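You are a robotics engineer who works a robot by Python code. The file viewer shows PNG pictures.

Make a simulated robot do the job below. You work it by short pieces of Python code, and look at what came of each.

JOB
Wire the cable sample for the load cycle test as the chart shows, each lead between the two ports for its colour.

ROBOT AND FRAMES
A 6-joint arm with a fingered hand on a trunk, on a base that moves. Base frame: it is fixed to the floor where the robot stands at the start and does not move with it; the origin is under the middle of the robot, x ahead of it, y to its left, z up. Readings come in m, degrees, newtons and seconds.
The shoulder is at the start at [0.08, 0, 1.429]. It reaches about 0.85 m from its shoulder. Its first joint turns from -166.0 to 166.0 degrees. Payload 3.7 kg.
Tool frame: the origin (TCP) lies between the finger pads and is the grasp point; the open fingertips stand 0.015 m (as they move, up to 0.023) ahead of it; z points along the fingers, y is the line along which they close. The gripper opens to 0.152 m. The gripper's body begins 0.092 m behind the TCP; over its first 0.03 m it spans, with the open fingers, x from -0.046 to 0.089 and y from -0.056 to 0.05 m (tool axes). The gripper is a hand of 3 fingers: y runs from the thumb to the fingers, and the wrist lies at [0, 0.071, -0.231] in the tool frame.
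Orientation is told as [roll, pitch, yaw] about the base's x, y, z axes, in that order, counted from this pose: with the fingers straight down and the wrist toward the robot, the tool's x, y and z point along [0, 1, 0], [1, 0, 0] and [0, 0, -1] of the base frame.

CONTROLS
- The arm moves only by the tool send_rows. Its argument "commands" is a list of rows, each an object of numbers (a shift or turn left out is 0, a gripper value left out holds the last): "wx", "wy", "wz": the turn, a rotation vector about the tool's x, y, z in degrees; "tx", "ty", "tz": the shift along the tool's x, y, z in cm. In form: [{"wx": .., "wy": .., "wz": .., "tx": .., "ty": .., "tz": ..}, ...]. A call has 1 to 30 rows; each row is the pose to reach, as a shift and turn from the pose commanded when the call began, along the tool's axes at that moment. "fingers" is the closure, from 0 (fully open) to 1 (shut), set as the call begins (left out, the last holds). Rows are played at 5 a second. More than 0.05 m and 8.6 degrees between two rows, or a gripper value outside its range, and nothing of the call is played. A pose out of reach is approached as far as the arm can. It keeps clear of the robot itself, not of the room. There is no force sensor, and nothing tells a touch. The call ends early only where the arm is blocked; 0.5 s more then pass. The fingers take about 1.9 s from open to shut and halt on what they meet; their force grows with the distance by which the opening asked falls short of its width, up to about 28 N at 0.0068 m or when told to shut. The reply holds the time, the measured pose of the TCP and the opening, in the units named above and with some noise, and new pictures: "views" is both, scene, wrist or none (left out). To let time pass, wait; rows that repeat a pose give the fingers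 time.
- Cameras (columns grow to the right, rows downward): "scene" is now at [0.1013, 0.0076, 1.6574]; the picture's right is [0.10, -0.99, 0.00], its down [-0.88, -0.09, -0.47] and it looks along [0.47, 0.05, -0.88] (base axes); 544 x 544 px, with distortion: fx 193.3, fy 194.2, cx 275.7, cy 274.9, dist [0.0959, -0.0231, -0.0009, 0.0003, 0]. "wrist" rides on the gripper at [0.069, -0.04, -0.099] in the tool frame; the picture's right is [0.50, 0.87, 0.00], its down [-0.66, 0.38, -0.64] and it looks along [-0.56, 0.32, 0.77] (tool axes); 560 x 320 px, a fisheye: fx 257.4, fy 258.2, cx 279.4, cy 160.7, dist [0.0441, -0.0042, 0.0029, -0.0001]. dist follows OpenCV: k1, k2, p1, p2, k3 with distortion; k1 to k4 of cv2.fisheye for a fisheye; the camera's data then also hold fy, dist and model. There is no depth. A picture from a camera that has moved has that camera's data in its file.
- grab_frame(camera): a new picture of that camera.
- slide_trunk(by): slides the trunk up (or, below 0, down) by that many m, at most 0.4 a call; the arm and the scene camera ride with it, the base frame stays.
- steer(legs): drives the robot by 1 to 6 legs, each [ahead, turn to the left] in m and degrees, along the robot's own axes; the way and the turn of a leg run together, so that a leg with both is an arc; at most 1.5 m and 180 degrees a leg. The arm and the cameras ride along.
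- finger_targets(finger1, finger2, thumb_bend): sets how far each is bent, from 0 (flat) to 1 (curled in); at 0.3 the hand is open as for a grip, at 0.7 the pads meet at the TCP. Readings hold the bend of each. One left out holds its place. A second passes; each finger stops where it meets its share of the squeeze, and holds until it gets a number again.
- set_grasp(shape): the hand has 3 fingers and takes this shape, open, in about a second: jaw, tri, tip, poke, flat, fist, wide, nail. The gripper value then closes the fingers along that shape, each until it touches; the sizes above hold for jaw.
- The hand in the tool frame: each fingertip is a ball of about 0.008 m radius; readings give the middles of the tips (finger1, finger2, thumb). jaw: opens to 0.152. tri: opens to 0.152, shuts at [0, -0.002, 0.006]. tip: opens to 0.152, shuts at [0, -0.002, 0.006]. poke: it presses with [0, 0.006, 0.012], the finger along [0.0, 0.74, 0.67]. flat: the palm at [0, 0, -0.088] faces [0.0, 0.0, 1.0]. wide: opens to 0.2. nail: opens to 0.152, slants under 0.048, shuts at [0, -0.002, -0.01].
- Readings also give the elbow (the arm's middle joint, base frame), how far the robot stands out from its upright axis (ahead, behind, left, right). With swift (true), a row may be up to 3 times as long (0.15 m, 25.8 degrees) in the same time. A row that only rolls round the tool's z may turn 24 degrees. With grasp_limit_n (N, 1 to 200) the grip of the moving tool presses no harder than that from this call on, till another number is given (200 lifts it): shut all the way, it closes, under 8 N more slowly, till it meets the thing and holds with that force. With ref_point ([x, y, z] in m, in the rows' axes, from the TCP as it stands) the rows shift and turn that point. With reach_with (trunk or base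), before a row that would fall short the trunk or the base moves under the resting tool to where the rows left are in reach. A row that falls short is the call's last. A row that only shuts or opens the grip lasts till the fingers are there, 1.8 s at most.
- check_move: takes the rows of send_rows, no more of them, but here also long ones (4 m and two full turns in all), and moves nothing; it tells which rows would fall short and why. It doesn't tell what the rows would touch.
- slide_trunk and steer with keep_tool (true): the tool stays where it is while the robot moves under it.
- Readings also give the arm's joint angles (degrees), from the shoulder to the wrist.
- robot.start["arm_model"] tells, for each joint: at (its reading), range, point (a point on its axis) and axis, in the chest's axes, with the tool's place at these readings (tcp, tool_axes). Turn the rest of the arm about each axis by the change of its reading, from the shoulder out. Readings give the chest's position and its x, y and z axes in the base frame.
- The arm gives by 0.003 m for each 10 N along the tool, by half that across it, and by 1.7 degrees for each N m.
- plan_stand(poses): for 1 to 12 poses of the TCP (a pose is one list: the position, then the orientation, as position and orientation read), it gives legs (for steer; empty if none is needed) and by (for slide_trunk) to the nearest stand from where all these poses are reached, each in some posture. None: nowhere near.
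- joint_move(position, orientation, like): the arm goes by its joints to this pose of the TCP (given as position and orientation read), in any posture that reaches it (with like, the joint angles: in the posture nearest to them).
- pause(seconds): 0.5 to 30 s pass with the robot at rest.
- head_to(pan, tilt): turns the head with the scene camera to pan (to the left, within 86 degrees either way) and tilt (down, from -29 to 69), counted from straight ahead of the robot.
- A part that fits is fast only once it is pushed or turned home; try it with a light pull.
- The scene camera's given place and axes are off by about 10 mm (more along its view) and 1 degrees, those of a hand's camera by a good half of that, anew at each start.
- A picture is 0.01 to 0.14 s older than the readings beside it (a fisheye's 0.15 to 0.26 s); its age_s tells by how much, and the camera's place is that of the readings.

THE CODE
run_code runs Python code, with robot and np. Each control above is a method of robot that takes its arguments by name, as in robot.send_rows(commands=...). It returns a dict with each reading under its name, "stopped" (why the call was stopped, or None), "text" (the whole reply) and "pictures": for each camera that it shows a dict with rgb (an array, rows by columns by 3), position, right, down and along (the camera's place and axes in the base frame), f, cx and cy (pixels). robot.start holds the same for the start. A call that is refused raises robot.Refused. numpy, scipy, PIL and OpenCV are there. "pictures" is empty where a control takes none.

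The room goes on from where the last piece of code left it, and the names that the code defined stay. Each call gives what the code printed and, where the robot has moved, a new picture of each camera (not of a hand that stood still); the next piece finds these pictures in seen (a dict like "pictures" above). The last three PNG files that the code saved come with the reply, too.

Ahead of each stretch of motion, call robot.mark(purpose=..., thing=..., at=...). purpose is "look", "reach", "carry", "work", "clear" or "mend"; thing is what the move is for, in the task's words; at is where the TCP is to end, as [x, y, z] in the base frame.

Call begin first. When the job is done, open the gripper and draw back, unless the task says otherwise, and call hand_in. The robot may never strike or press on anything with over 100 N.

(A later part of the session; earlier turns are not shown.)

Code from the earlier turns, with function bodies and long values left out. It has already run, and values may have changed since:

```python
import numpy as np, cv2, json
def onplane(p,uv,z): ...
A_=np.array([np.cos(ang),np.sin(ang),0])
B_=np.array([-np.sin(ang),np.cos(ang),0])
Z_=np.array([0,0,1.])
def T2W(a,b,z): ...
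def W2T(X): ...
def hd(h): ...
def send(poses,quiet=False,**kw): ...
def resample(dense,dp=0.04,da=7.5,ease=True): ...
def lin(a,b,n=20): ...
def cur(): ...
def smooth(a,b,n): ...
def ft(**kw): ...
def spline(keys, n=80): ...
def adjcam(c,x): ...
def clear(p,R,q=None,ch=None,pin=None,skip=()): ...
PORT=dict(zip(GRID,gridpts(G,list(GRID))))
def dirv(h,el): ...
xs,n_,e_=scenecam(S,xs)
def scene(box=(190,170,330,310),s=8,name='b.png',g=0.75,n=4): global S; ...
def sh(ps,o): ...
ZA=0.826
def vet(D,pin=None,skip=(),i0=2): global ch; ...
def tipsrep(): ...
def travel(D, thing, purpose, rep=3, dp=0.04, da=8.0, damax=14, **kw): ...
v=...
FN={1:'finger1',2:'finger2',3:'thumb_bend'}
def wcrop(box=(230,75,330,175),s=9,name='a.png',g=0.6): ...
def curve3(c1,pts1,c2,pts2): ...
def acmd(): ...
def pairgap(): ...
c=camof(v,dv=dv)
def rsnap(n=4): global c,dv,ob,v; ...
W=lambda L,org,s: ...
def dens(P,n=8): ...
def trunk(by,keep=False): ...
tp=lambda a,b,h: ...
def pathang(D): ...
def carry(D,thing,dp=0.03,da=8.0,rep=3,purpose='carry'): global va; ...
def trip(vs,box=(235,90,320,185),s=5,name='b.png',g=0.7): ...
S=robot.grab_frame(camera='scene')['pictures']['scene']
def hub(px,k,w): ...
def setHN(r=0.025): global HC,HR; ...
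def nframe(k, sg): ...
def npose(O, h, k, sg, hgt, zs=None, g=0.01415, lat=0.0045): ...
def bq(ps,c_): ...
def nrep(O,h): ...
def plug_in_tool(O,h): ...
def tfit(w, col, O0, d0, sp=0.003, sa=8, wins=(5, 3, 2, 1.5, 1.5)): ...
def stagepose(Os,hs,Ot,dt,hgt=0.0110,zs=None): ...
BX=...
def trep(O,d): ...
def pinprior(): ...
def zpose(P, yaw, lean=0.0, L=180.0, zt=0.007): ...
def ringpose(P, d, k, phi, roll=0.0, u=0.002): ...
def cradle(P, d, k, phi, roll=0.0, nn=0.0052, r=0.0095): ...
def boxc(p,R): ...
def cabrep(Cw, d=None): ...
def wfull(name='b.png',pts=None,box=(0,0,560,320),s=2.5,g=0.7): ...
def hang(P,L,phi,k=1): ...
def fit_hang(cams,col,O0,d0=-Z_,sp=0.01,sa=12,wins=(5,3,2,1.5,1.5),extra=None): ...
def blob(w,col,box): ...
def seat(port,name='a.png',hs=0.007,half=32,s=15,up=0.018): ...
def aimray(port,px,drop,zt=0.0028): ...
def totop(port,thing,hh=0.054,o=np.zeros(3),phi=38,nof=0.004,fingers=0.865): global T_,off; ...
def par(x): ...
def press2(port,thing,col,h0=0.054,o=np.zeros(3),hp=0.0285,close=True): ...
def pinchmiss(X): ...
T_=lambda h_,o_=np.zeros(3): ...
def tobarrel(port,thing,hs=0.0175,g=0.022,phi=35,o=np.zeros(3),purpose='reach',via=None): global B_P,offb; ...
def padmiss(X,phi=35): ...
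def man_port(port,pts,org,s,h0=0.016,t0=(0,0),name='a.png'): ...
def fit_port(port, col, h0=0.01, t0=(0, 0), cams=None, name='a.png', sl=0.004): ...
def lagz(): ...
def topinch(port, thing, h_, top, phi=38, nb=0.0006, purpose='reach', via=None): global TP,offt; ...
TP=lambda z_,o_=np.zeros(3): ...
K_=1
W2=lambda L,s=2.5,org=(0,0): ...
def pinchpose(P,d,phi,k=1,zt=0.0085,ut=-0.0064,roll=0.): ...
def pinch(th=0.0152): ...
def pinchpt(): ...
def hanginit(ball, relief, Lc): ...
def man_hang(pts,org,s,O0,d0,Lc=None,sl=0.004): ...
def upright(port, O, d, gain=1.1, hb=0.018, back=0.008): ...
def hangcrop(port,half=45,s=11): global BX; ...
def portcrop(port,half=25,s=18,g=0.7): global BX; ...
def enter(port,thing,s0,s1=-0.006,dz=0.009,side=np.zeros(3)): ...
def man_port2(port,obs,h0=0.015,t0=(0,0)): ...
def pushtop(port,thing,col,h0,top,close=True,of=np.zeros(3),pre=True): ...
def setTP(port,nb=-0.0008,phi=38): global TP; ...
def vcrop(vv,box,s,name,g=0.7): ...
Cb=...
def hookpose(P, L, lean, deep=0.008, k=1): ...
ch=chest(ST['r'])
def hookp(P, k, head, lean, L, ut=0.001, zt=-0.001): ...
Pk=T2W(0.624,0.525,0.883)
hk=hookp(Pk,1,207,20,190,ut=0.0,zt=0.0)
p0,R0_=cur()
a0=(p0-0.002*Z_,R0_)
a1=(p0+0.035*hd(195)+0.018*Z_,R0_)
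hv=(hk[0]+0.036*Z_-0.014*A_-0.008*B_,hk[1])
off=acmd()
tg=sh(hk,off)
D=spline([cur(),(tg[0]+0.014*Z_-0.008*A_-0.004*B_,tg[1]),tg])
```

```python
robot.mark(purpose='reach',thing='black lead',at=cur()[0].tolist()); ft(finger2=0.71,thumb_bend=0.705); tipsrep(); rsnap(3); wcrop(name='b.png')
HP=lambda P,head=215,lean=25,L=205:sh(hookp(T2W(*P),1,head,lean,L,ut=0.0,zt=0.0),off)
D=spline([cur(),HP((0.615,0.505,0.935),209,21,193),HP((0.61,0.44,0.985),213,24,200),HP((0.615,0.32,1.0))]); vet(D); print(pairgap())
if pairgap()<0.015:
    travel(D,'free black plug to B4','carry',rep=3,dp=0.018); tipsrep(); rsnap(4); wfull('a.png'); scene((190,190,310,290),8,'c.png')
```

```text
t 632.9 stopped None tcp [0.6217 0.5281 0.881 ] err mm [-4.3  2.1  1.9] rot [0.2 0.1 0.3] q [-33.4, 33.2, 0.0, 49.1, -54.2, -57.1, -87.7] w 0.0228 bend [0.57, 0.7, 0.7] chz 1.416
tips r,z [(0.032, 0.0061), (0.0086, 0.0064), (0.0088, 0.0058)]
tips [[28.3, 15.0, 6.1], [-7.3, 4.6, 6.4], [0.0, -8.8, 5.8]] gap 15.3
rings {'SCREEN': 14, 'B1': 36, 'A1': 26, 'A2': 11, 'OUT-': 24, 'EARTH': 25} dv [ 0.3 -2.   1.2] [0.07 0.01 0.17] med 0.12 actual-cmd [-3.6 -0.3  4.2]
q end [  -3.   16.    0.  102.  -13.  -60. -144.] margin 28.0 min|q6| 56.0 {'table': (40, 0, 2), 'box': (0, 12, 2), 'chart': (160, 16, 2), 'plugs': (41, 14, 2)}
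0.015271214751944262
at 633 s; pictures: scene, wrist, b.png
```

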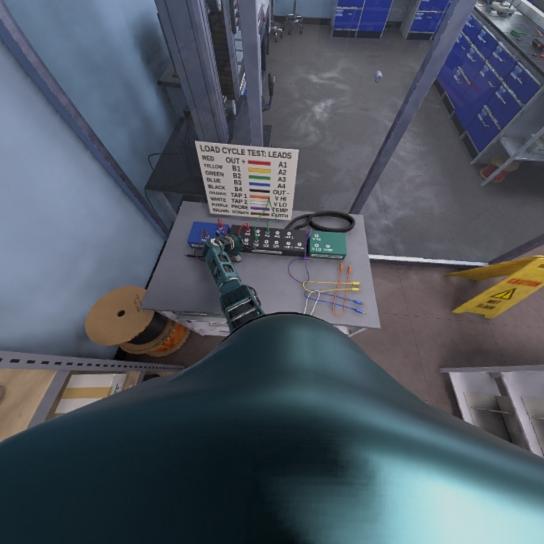

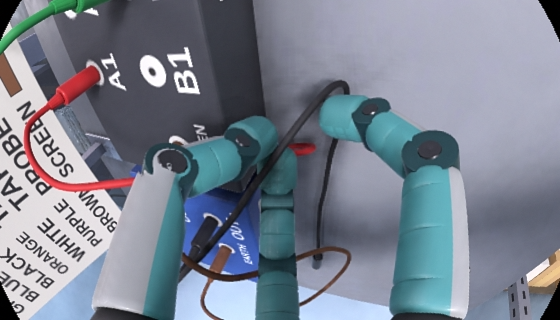

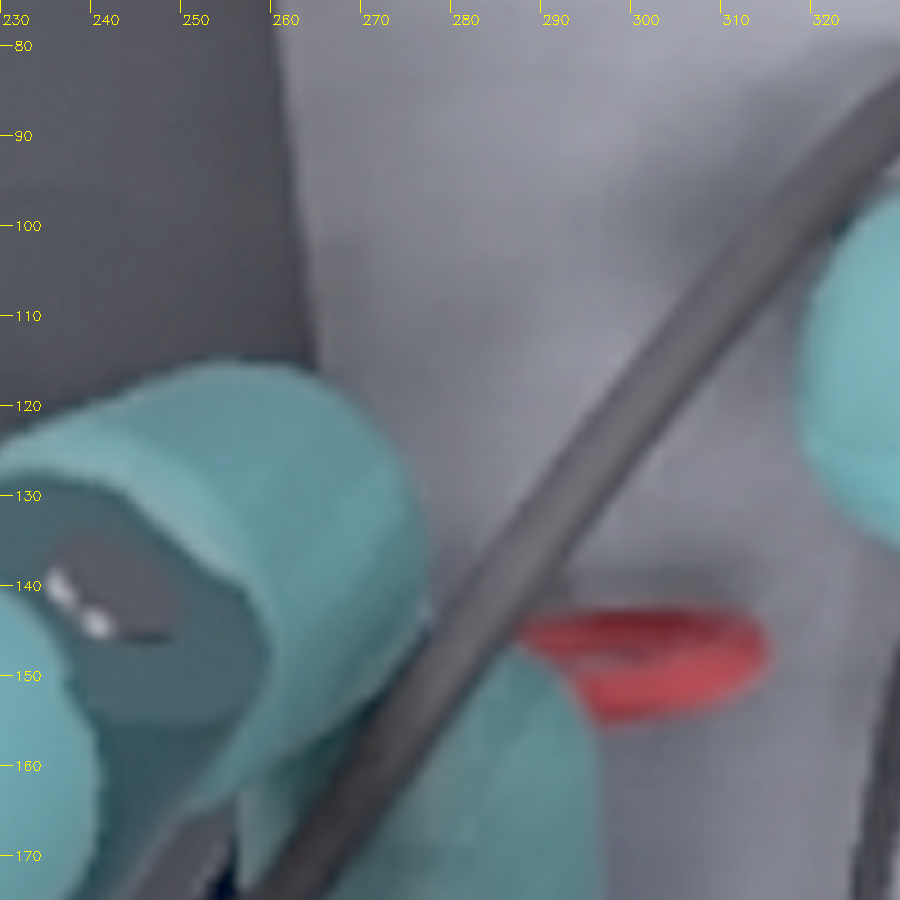

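```python
travel(D,'free black plug to B4','carry',rep=3,dp=0.018); tipsrep(); rsnap(4); wfull('a.png'); scene((190,190,310,290),8,'c.png')
```

```text
t 636.8 stopped None tcp [0.6131 0.3216 0.9965] err mm [-4.   0.5  0.4] rot [ 0.3 -0.1  0.2] q [-2.9, 15.0, 0.0, 102.8, -12.8, -60.5, -144.2] w 0.023 bend [0.57, 0.7, 0.7] chz 1.416
tips [[28.3, 15.0, 6.1], [-7.3, 4.6, 6.4], [0.0, -8.8, 5.8]] gap 15.3
rings {'SCREEN': 13, 'B3': 36, 'B4': 36, 'A1': 12, 'A2': 36, 'A3': 26, 'A4': 36} dv [ 1.6 -1.4  2.2] [ 0.18 -0.02  0.17] med 0.11 actual-cmd [-2.6 -1.5  2.8]
at 637 s; pictures: scene, wrist, a.png, c.png
```

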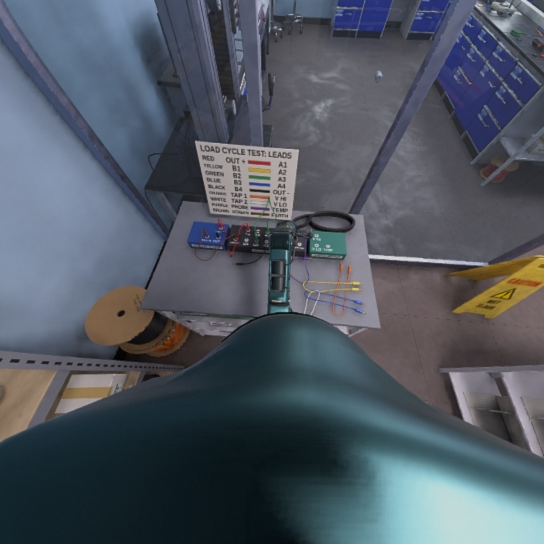

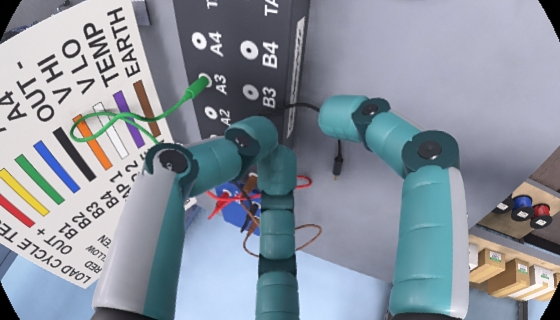

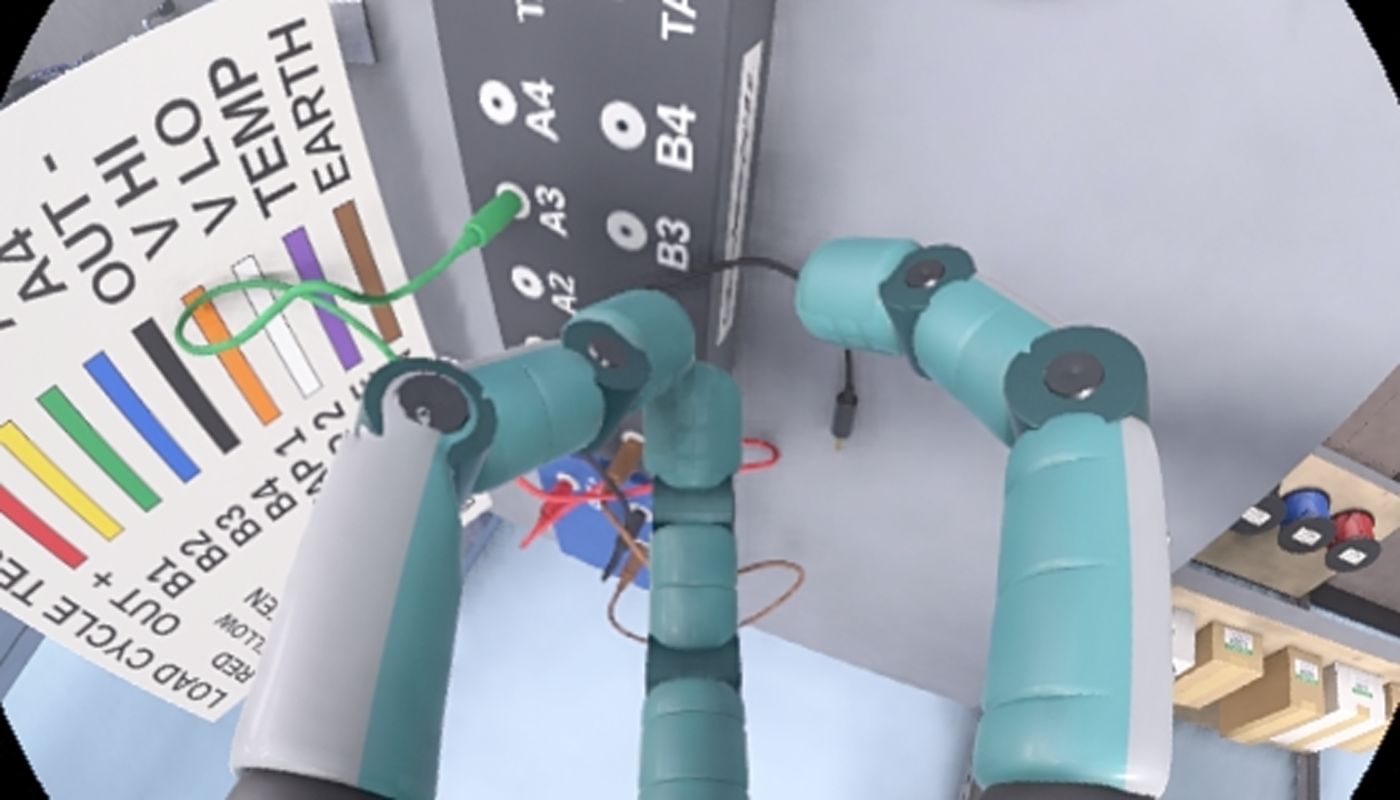

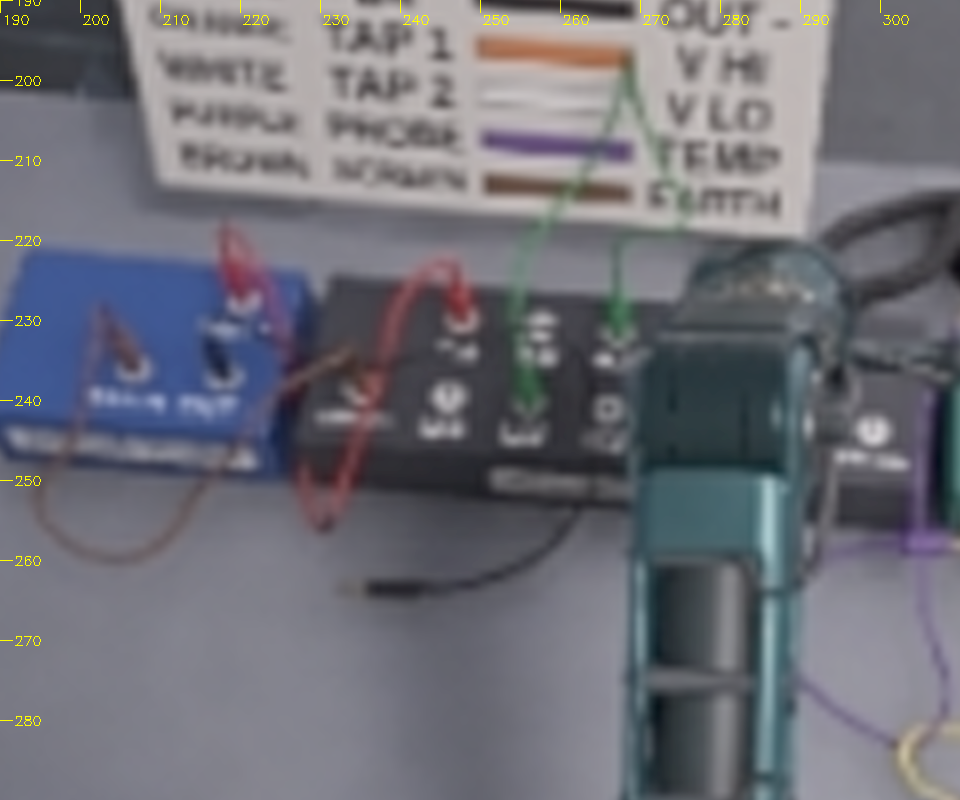

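```python
Sc=adjcam(S,xs); v1,c1=v,c
p1=W2([(838,448),(842,435),(848,395),(852,375),(848,350),(797,275),(770,263),(740,263),(700,273),(650,288)]); sb=W([(342,588),(368,590),(420,590),(460,584),(510,570),(550,542),(578,510),(590,480)],(190,190),8)
print(curve3(c1,p1,Sc,sb).round(3)); print(W2T(onplane(c1,np.array(p1[:5]),ZA)).round(3)); print(W2T(onplane(Sc,np.array(sb),ZA)).round(3))
wcrop((200,80,360,240),6,'a.png',0.5); scene((215,220,285,275),14,'b.png',g=0.5,n=8)
```

```text
[[0.581 0.54  0.825 0.058]
 [0.582 0.529 0.823 0.049]
 [0.587 0.399 0.91  0.004]
 [0.588 0.408 0.891 0.005]
 [0.594 0.451 0.833 0.006]
 [0.647 0.507 0.719 0.003]
 [0.686 0.569 0.638 0.021]
 [0.648 0.395 0.863 0.065]
 [0.662 0.399 0.873 3.185]
 [0.679 0.402 0.888 7.81 ]]
[[0.581 0.539 0.826]
 [0.582 0.526 0.826]
 [0.587 0.491 0.826]
 [0.588 0.475 0.826]
 [0.594 0.458 0.826]]
[[0.58  0.541 0.826]
 [0.58  0.525 0.826]
 [0.584 0.493 0.826]
 [0.591 0.47  0.826]
 [0.604 0.44  0.826]
 [0.627 0.418 0.826]
 [0.653 0.404 0.826]
 [0.676 0.399 0.826]]
at 637 s; pictures: a.png, b.png
```

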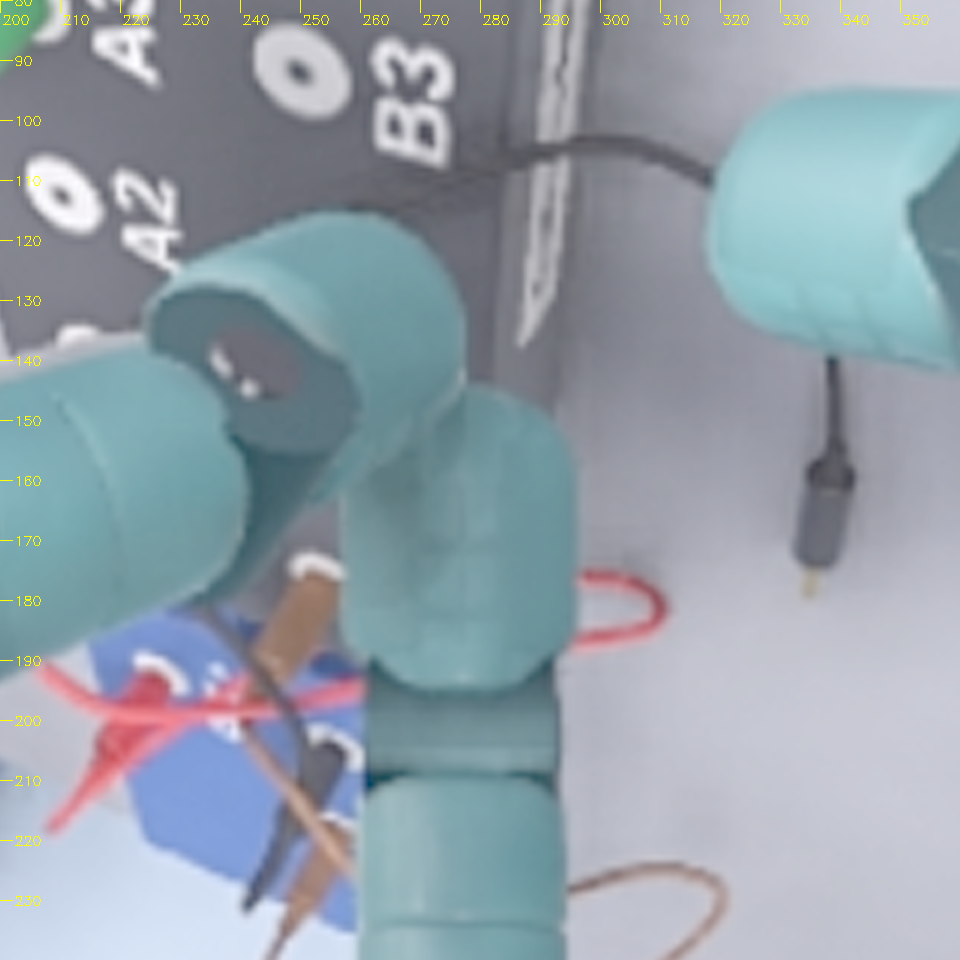

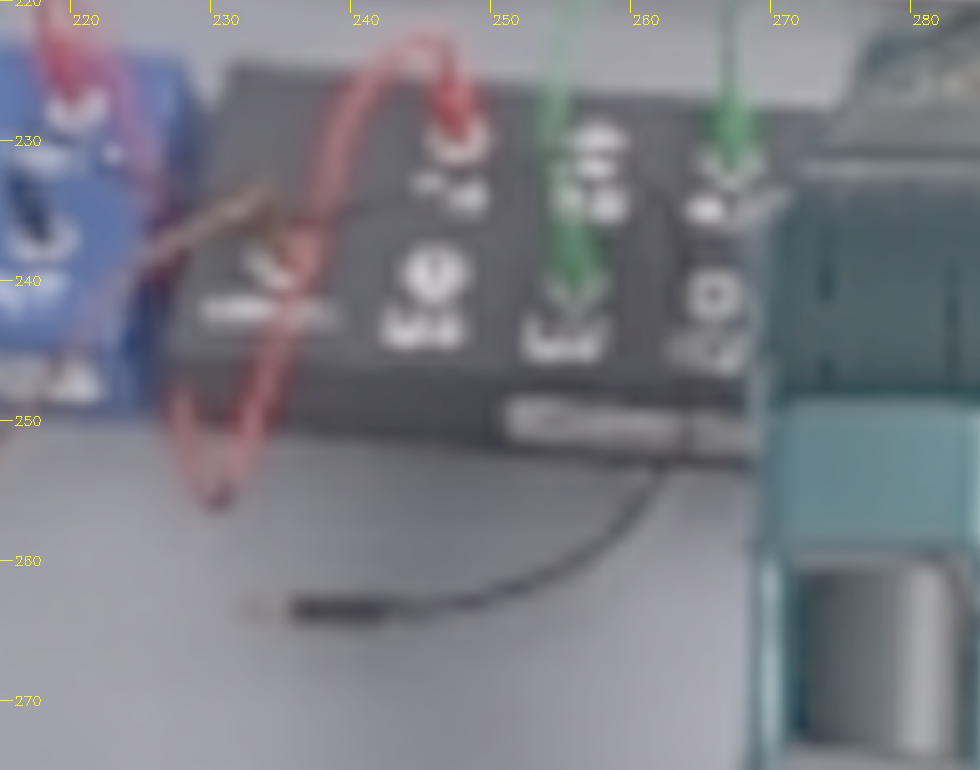

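```python
Pk=T2W(0.622,0.410,0.842)
for hh_ in (145,155,165):
    for phi in (75,82): print(hh_,phi,bq(pinchpose(Pk,dirv(hh_,-25),phi),ch),clear(*pinchpose(Pk,dirv(hh_,-25),phi))['box'])
tgk=pinchpose(Pk,dirv(158,-25),80); hv=(tgk[0]+0.05*Z_-0.012*A_,tgk[1]); print(bq(hv,ch)); D=lin(cur(),hv,30); m_,c_=vet(D)
if m_>5: travel(D,'black lead near its free plug','mend',rep=2,dp=0.03,fingers=0.865); rsnap(4); v2,c2=v,c; wfull('a.png',pts=[Pk],g=0.55)
```

```text
145 75 None (-9, 9)
145 82 None (-8, 9)
155 75 None (-7, 9)
155 82 None (-3, 9)
165 75 None (-2, 9)
165 82 (27, [29, -75, -57]) (2, 9)
(23, [49, -92, -66])
q end [-26.  37.   0.  49. -49. -91. -66.] margin 23.5 min|q6| 60.0 {'table': (55, 0, 29), 'box': (26, 6, 29), 'chart': (169, 16, 2), 'plugs': (51, 8, 29)}
t 639.1 stopped None tcp [0.5977 0.414  0.8991] err mm [-4.5  0.8  0.5] rot [ 0.2 -0.2  0.2] q [-26.0, 35.4, 0.0, 52.5, -48.8, -92.7, -67.4] w 0.0195 bend [0.64, 0.65, 0.65] chz 1.416
rings {'SCREEN': 28, 'B1': 5, 'B2': 27, 'B4': 21, 'TAP2': 36, 'PROBE': 36, 'A1': 13, 'A2': 31, 'A3': 11, 'TAP1': 36, 'OUT-': 25, 'OUT+': 23} dv [1.  0.  1.6] [-0.02 -0.09  0.23] med 0.12 actual-cmd [-3.2  0.4  4.1]
at 639 s; pictures: scene, wrist, a.png
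```

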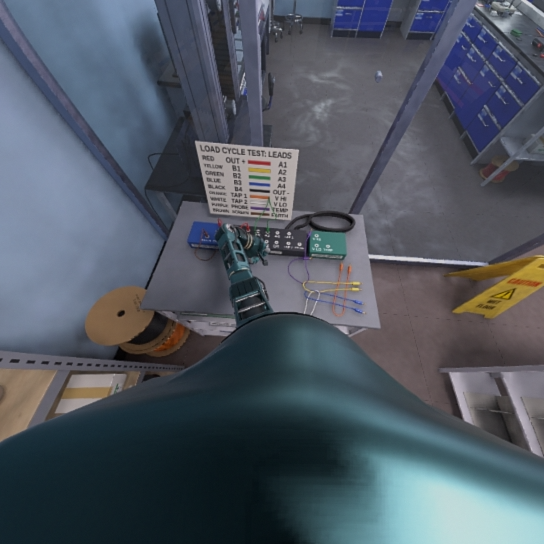

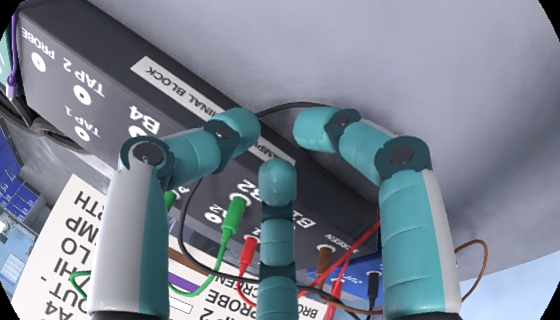

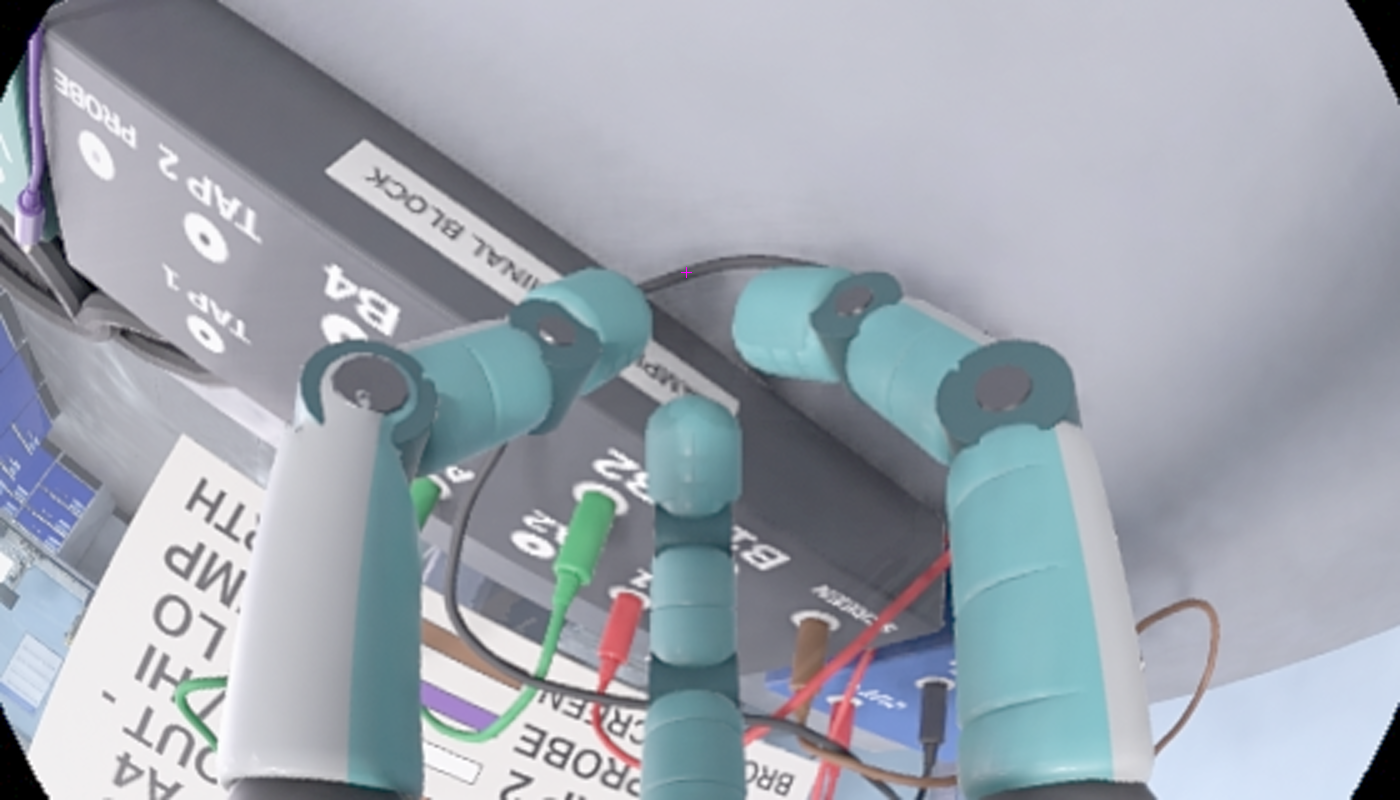

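```python
p2=W2([(820,266),(790,261),(760,261),(730,264),(700,271),(670,282),(645,293),(500,450),(465,510),(452,590),(470,645),(530,683)])
p1=W([(836,465),(832,360),(800,260),(712,181),(660,156),(600,144),(540,153),(470,180),(370,208),(250,260)],(200,80),6)
sb=W([(290,610),(400,610),(480,600),(560,571),(620,527),(662,470),(688,420),(680,330),(640,260),(560,225),(400,212)],(215,220),14)
print(np.c_[curve3(c2,p2,c1,p1),curve3(c2,p2,Sc,sb)].round(3))
```

```text
[[ 0.611  0.448  0.81   0.057  0.613  0.45   0.805  0.003]
 [ 0.607  0.433  0.826  0.838  0.612  0.437  0.818  0.009]
 [ 0.606  0.423  0.838  0.791  0.618  0.43   0.819  0.013]
 [ 0.606  0.415  0.849  0.098  0.621  0.422  0.826  0.012]
 [ 0.614  0.411  0.849  0.072  0.621  0.414  0.838  0.02 ]
 [ 0.628  0.409  0.842  0.002  0.628  0.409  0.842  0.021]
 [ 0.594  0.394  0.892  0.085  0.631  0.404  0.849  0.   ]
 [ 0.673  0.396  0.891  0.252  0.643  0.391  0.909  0.001]
 [ 0.684  0.396  0.908  0.252  0.622  0.388  0.935  0.007]
 [ 0.687  0.403  0.929 17.796  0.573  0.383  0.965  0.01 ]
 [ 0.689  0.415  0.94  33.752  0.563  0.384  0.972  0.014]
 [ 0.695  0.437  0.941 46.395  0.554  0.387  0.974  0.082]]
at 639 s; pictures: none, as the robot has not moved
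```

```python
Cg=np.array([T2W(*x) for x in [(0.587,0.491,0.826),(0.594,0.458,0.826),(0.608,0.428,0.831),(0.619,0.415,0.838),(0.628,0.408,0.843),(0.636,0.402,0.850),(0.648,0.396,0.862),(0.673,0.396,0.891)]])
Pk=T2W(0.625,0.4103,0.8413); off=acmd(); tg=sh(pinchpose(Pk,dirv(165,-24),80,zt=0.0088),off); D=spline([cur(),(tg[0]+0.018*Z_-0.002*A_,tg[1]),tg]); m_,c_=vet(D)
if m_>3:
    robot.mark(purpose='reach',thing='black lead near its free plug',at=tg[0].tolist()); send(resample(D,dp=0.014,da=5)+[tg]*2); rsnap(4); cabrep(Cg); wfull('a.png',pts=dens(Cg)[::10],box=(200,60,400,200),s=6,g=0.55)
```

```text
out of reach
at 639 s; pictures: none, as the robot has not moved
```

```python
for dz in (0.02,0.03,0.04):
    c_=(ch[0]-dz*Z_,ch[1]); print(dz,bq(tg,c_),bq(hang(PORT['B4']+0.165*Z_,200,55),c_),bq(hang(T2W(0.61,0.36,1.02),190,65),c_),bq(hang(PORT['B4']+0.03*Z_,205,38),c_))
```

```text
0.02 (28, [30, -77, -62]) (50, [97, -38, -104]) (41, [106, -45, -62]) (61, [71, -31, -111])
0.03 (34, [36, -80, -66]) (49, [98, -39, -106]) (39, [108, -45, -65]) (59, [73, -33, -113])
0.04 (33, [41, -82, -68]) (47, [100, -41, -107]) (37, [110, -46, -68]) (57, [76, -35, -115])
at 639 s; pictures: none, as the robot has not moved
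```

```python
robot.mark(purpose='reach',thing='black lead near its free plug',at=tg[0].tolist()); trunk(-0.03)
D=spline([cur(),(tg[0]+0.012*Z_-0.002*A_,tg[1]),tg]); m_,c_=vet(D)
if m_>3: send(resample(D,dp=0.012,da=5)+[tg]*2); rsnap(4); cabrep(Cg); wfull('a.png',pts=dens(Cg)[::10],box=(200,60,400,200),s=6,g=0.55)
```

```text
t 640.0 stopped None tcp [0.5975 0.4137 0.8706] err mm [-4.7  0.6  2.2] rot [ 0.1 -0.   0.3] q [-25.9, 35.4, 0.0, 52.6, -48.7, -92.7, -67.5] w 0.0195 bend [0.64, 0.65, 0.65] chz 1.3858
q end [-24.  41.   0.  37. -49. -80. -66.] margin 23.4 min|q6| 80.0 {'table': (1, 0, 79), 'box': (-6, 9, 71), 'chart': (166, 10, 71), 'plugs': (34, 10, 64)}
t 641.2 stopped None tcp [0.6142 0.4116 0.8458] err mm [-6.  -0.4  1.6] rot [ 0.1 -0.2  0.3] q [-24.2, 38.6, 0.0, 41.2, -48.9, -81.2, -67.6] w 0.0195 bend [0.64, 0.65, 0.65] chz 1.3862
rings {'SCREEN': 27, 'B1': 5, 'B2': 28, 'B4': 36, 'TAP2': 36, 'A1': 15, 'A2': 35, 'A4': 36, 'TAP1': 33, 'OUT-': 4} dv [ 2.3 -0.6  2.6] [0.16 0.   0.11] med 0.11 actual-cmd [-3.2 -0.4  4. ]
cable from pair middle: side -0.2 above -0.7 | tip heights over table [17.7 23.9 23.4] dist [np.float64(13.3), np.float64(15.3), np.float64(15.3)]
at 641 s; pictures: scene, wrist, a.png
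```

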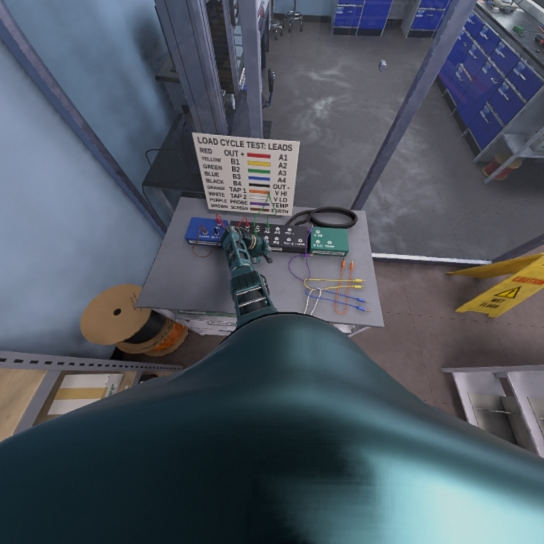

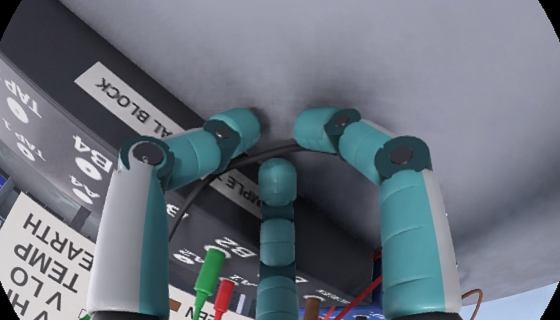

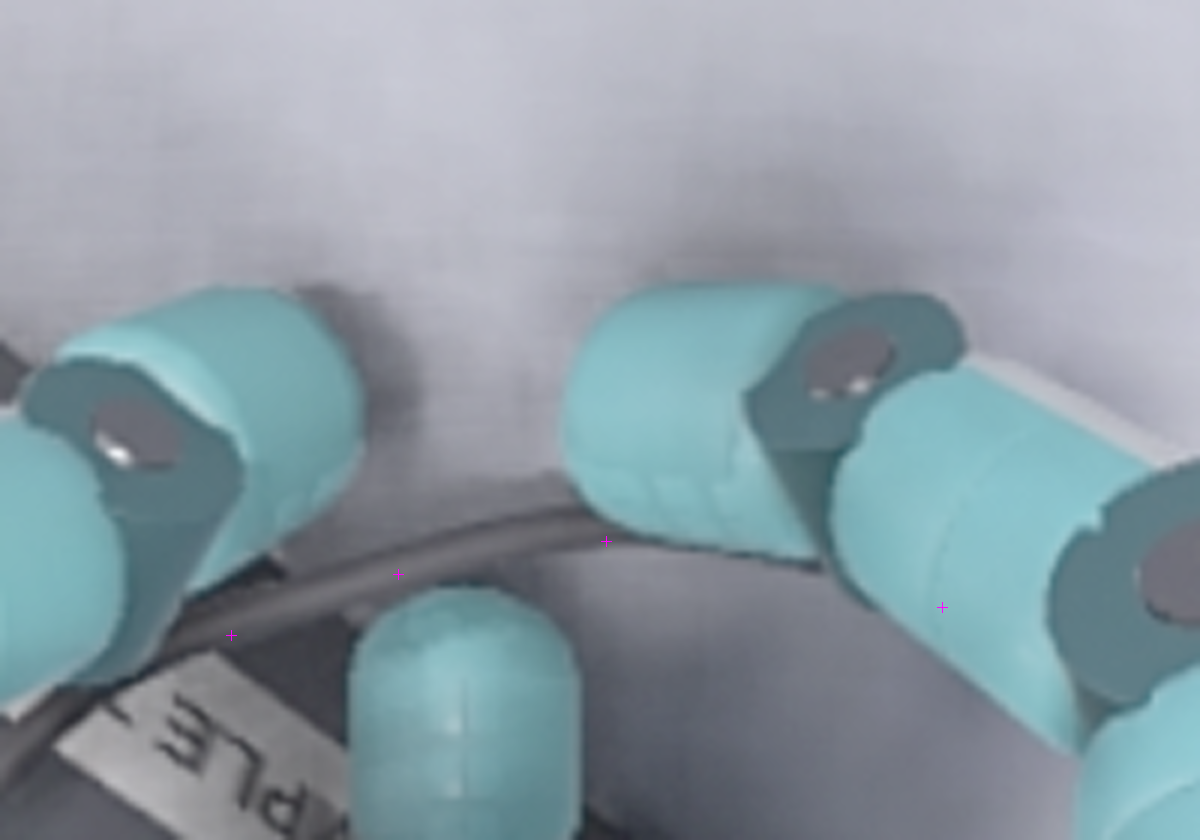

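```python
def pinch(val=0.712):
    ft(**{FN[j]:val for j in (1,2,3) if j!=K_}); tipsrep(); return pairgap()
tg=(cur()[0]+0.001*Z_,cur()[1]); send([tg],quiet=True); pinch(); rsnap(3); wcrop()
```

```text
t 642.5 stopped None tcp [0.6142 0.4128 0.8462] err mm [-6.   0.7  1. ] rot [ 0.1 -0.2  0.2] q [-24.2, 38.5, 0.0, 41.6, -48.9, -81.4, -67.8] w 0.0097 bend [0.64, 0.69, 0.7] chz 1.3861
tips r,z [(0.0183, 0.0064), (0.0107, 0.0062), (0.0086, 0.0065)]
tips [[15.6, 9.6, 6.4], [-9.3, 5.3, 6.2], [0.3, -8.6, 6.5]] gap 16.9
rings {'SCREEN': 28, 'B2': 28, 'B4': 36, 'TAP2': 36, 'A1': 14, 'A2': 19, 'A4': 36, 'TAP1': 33} dv [ 1.9 -1.2  1.7] [ 0.12 -0.06  0.03] med 0.11 actual-cmd [-3.4  0.   3.5]
at 643 s; pictures: scene, wrist, a.png
```

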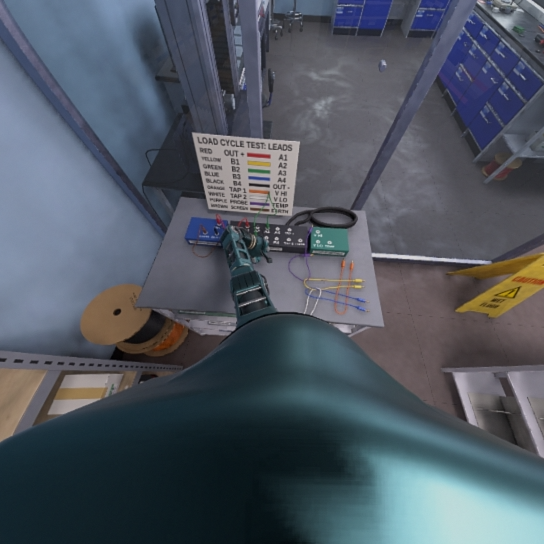

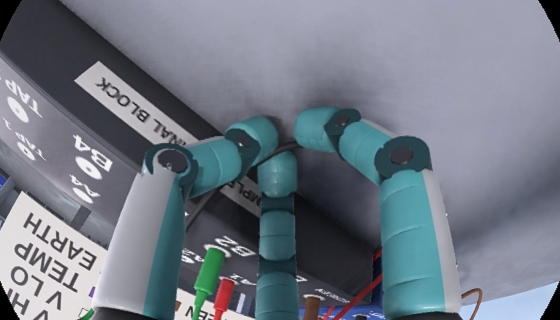

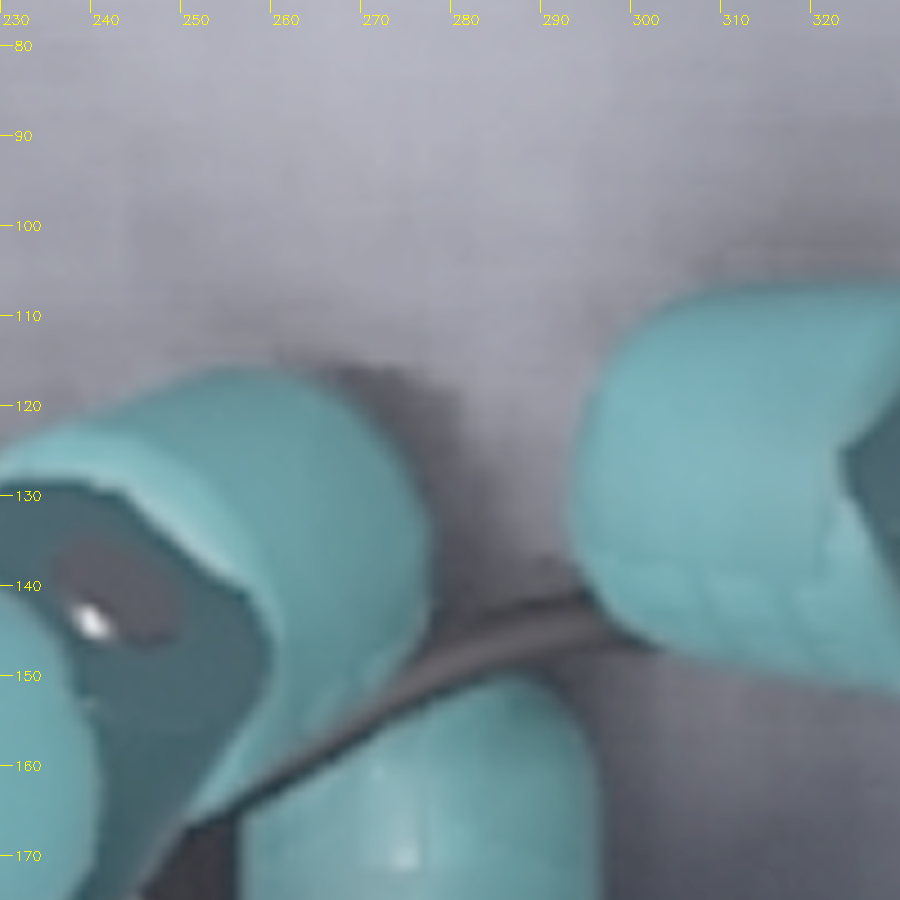

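```python
hg=hang(PORT['B4']+0.168*Z_-0.004*A_,205,52); LI=lin(cur(),hg,11)
D=spline([cur(),(T2W(0.605,0.405,0.93),LI[3][1]),(T2W(0.62,0.365,1.025),LI[7][1]),hg]); m_,c_=vet(D)
if m_>3: travel(D,'free black plug to B4','carry',rep=7,dp=0.022,da=5); tipsrep(); rsnap(4); wfull('b.png',pts=[PORT['B4']],g=0.55); hangcrop('B4')
```

```text
q end [  -2.   17.    0.  100.  -18.  -42. -119.] margin 30.4 min|q6| 42.0 {'table': (9, 0, 2), 'box': (-3, 8, 2), 'chart': (106, 14, 79), 'plugs': (37, 10, 2)}
t 646.8 stopped None tcp [0.6842 0.3372 1.0471] err mm [-5.2  1.8  1.8] rot [-0.1 -0.2  0.1] q [-2.2, 16.6, 0.0, 101.3, -17.8, -42.0, -119.6] w 0.0098 bend [0.64, 0.69, 0.7] chz 1.3861
tips [[15.6, 9.6, 6.4], [-9.3, 5.3, 6.2], [0.3, -8.6, 6.5]] gap 16.9
rings {'B1': 32, 'B2': 26, 'B3': 24, 'B4': 19, 'A1': 19, 'A2': 31, 'A3': 27} dv [-0.8 -1.6 -0.1] [0.23 0.09 0.27] med 0.13 actual-cmd [-5.5 -0.8  1.9]
(np.int64(351), 0)
at 647 s; pictures: scene, wrist, b.png, a.png
```

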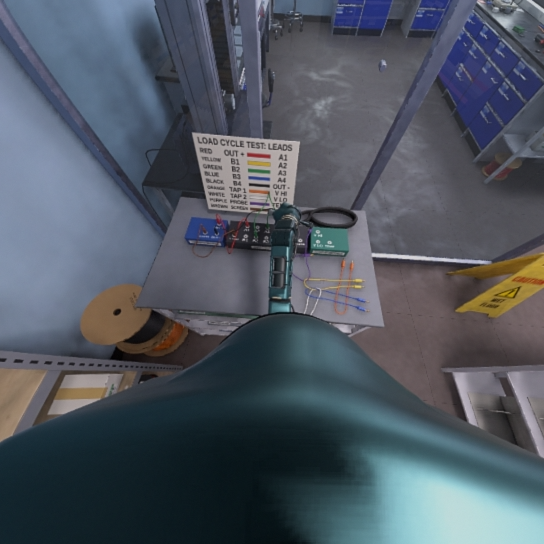

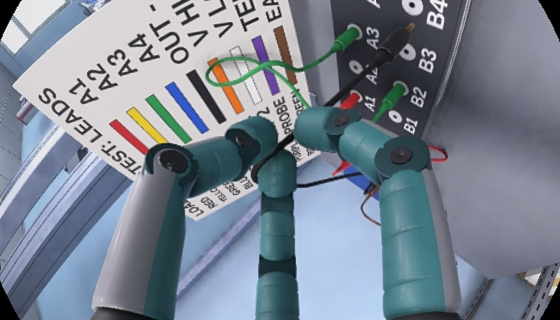

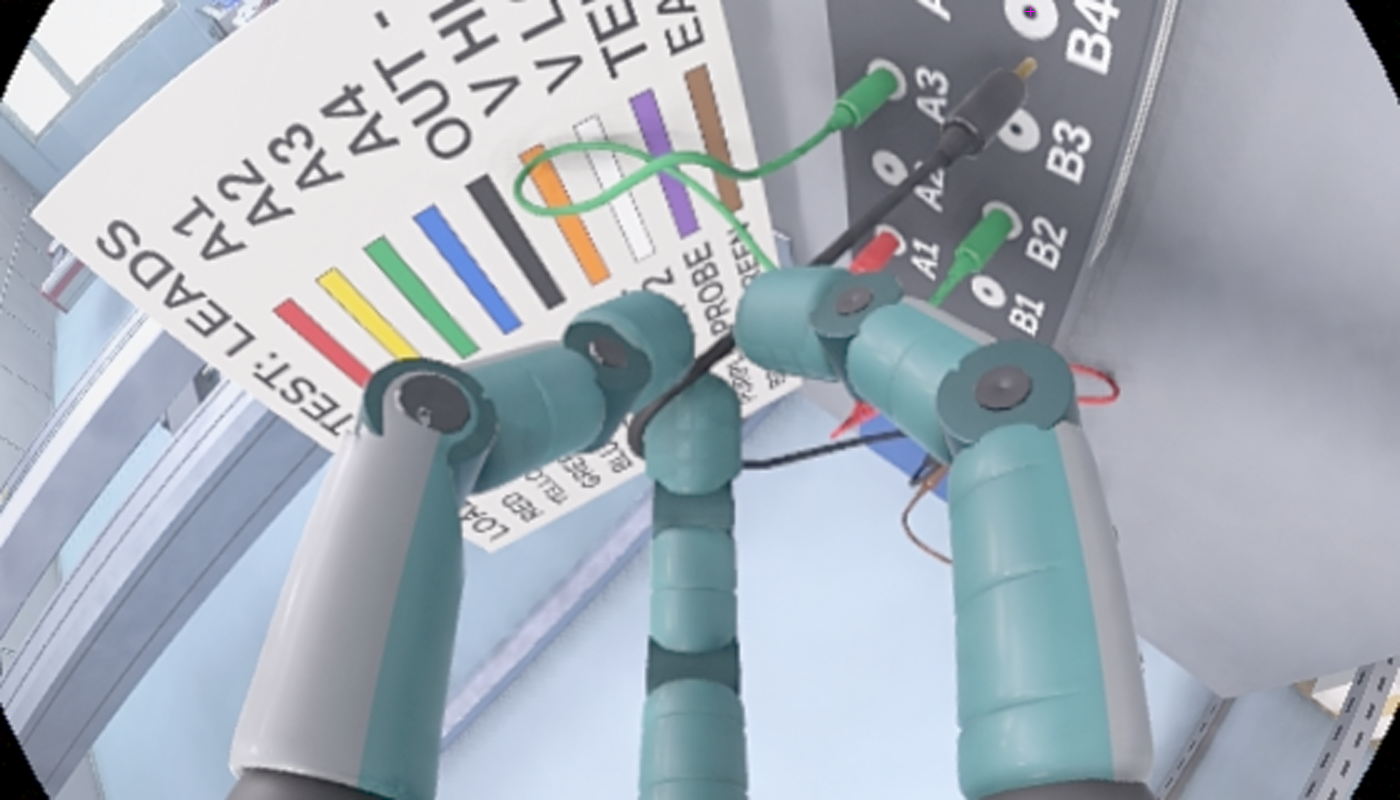

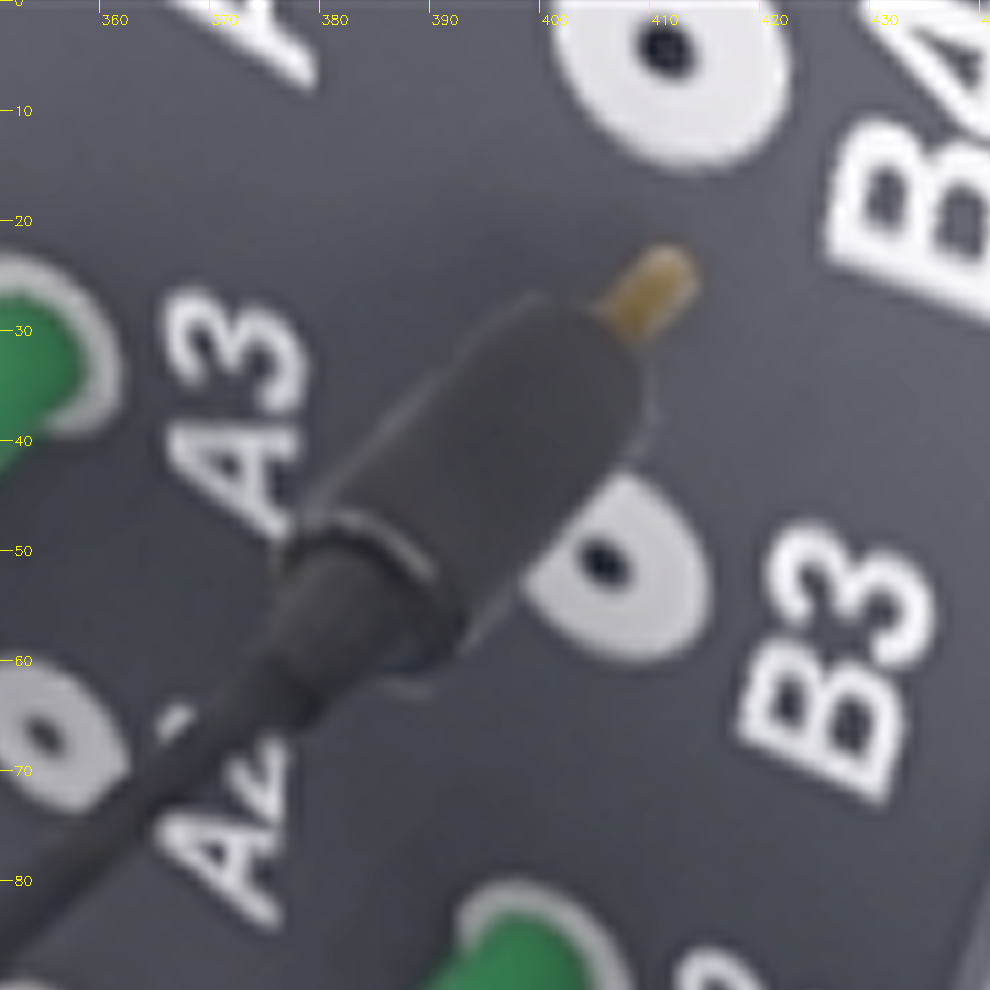

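```python
ball=W([(670,273)],BX,11)[0]; rel=W([(283,695)],BX,11)[0]; O,d=hanginit(ball,rel,0.128); print(np.degrees(W2T(d)[:2]))
O,d=man_hang({'side':[(310,497),(380,425),(470,335),(490,630),(555,545),(615,478)],'front':[(545,293),(600,315),(640,352),(655,410)],'back':[(272,565),(290,525),(345,510),(410,545),(460,615),(455,665),(415,690)],'pin':[(610,298),(640,268),(655,330),(685,303)],'apex':[(672,245),(697,275)]},BX,11,O,d,0.128,sl=0.008)
```

```text
len 54.4 (54.3)
[ 0.4183 -1.4155]
manfit [-2.4 -1.6  3.8  0.9  2.6] sd [1.  0.6 1.5 0.6 1. ] rms 0.28
O [0.6838 0.3365 0.9221] from pinch [-0.0097 -0.0025 -0.124 ] 0.1244 tilt [0.9 0.1]
at 647 s; pictures: a.png
```

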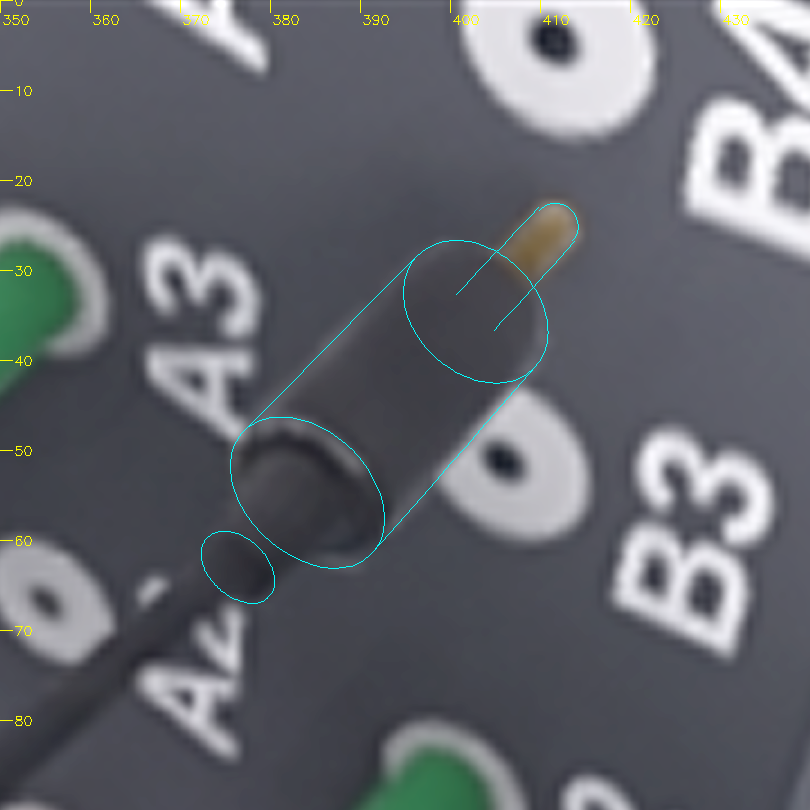

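```python
Fr_,s0=aimray('B4',ball,0.141)
robot.mark(purpose='carry',thing='free black plug to B4',at=Fr_(0.012)[0].tolist()); send(smooth(cur(),Fr_(0.012),7)+[Fr_(0.012)]*5); rsnap(4); portcrop('B4')
```

```text
ball rel port [-13.    1.2  29. ] off the line [  5.9 -13.7  -6.6] ray [ 0.29  0.51 -0.81] s0 24.3
t 649.3 stopped None tcp [0.6928 0.3282 1.0296] err mm [-6.1  0.1  0.8] rot [-0.1 -0.2  0.1] q [-0.9, 17.2, 0.0, 96.5, -17.6, -37.7, -119.3] w 0.0098 bend [0.64, 0.69, 0.7] chz 1.3861
rings {'B1': 12, 'B2': 26, 'B3': 36, 'B4': 34, 'A1': 17, 'A2': 28, 'A3': 25, 'A4': 20} dv [-0.  -1.2 -1.7] [0.34 0.05 0.18] med 0.12 actual-cmd [-5.3 -1.6  1.2]
(384, 3) port px [413.   24.2]
at 649 s; pictures: scene, wrist, a.png
```

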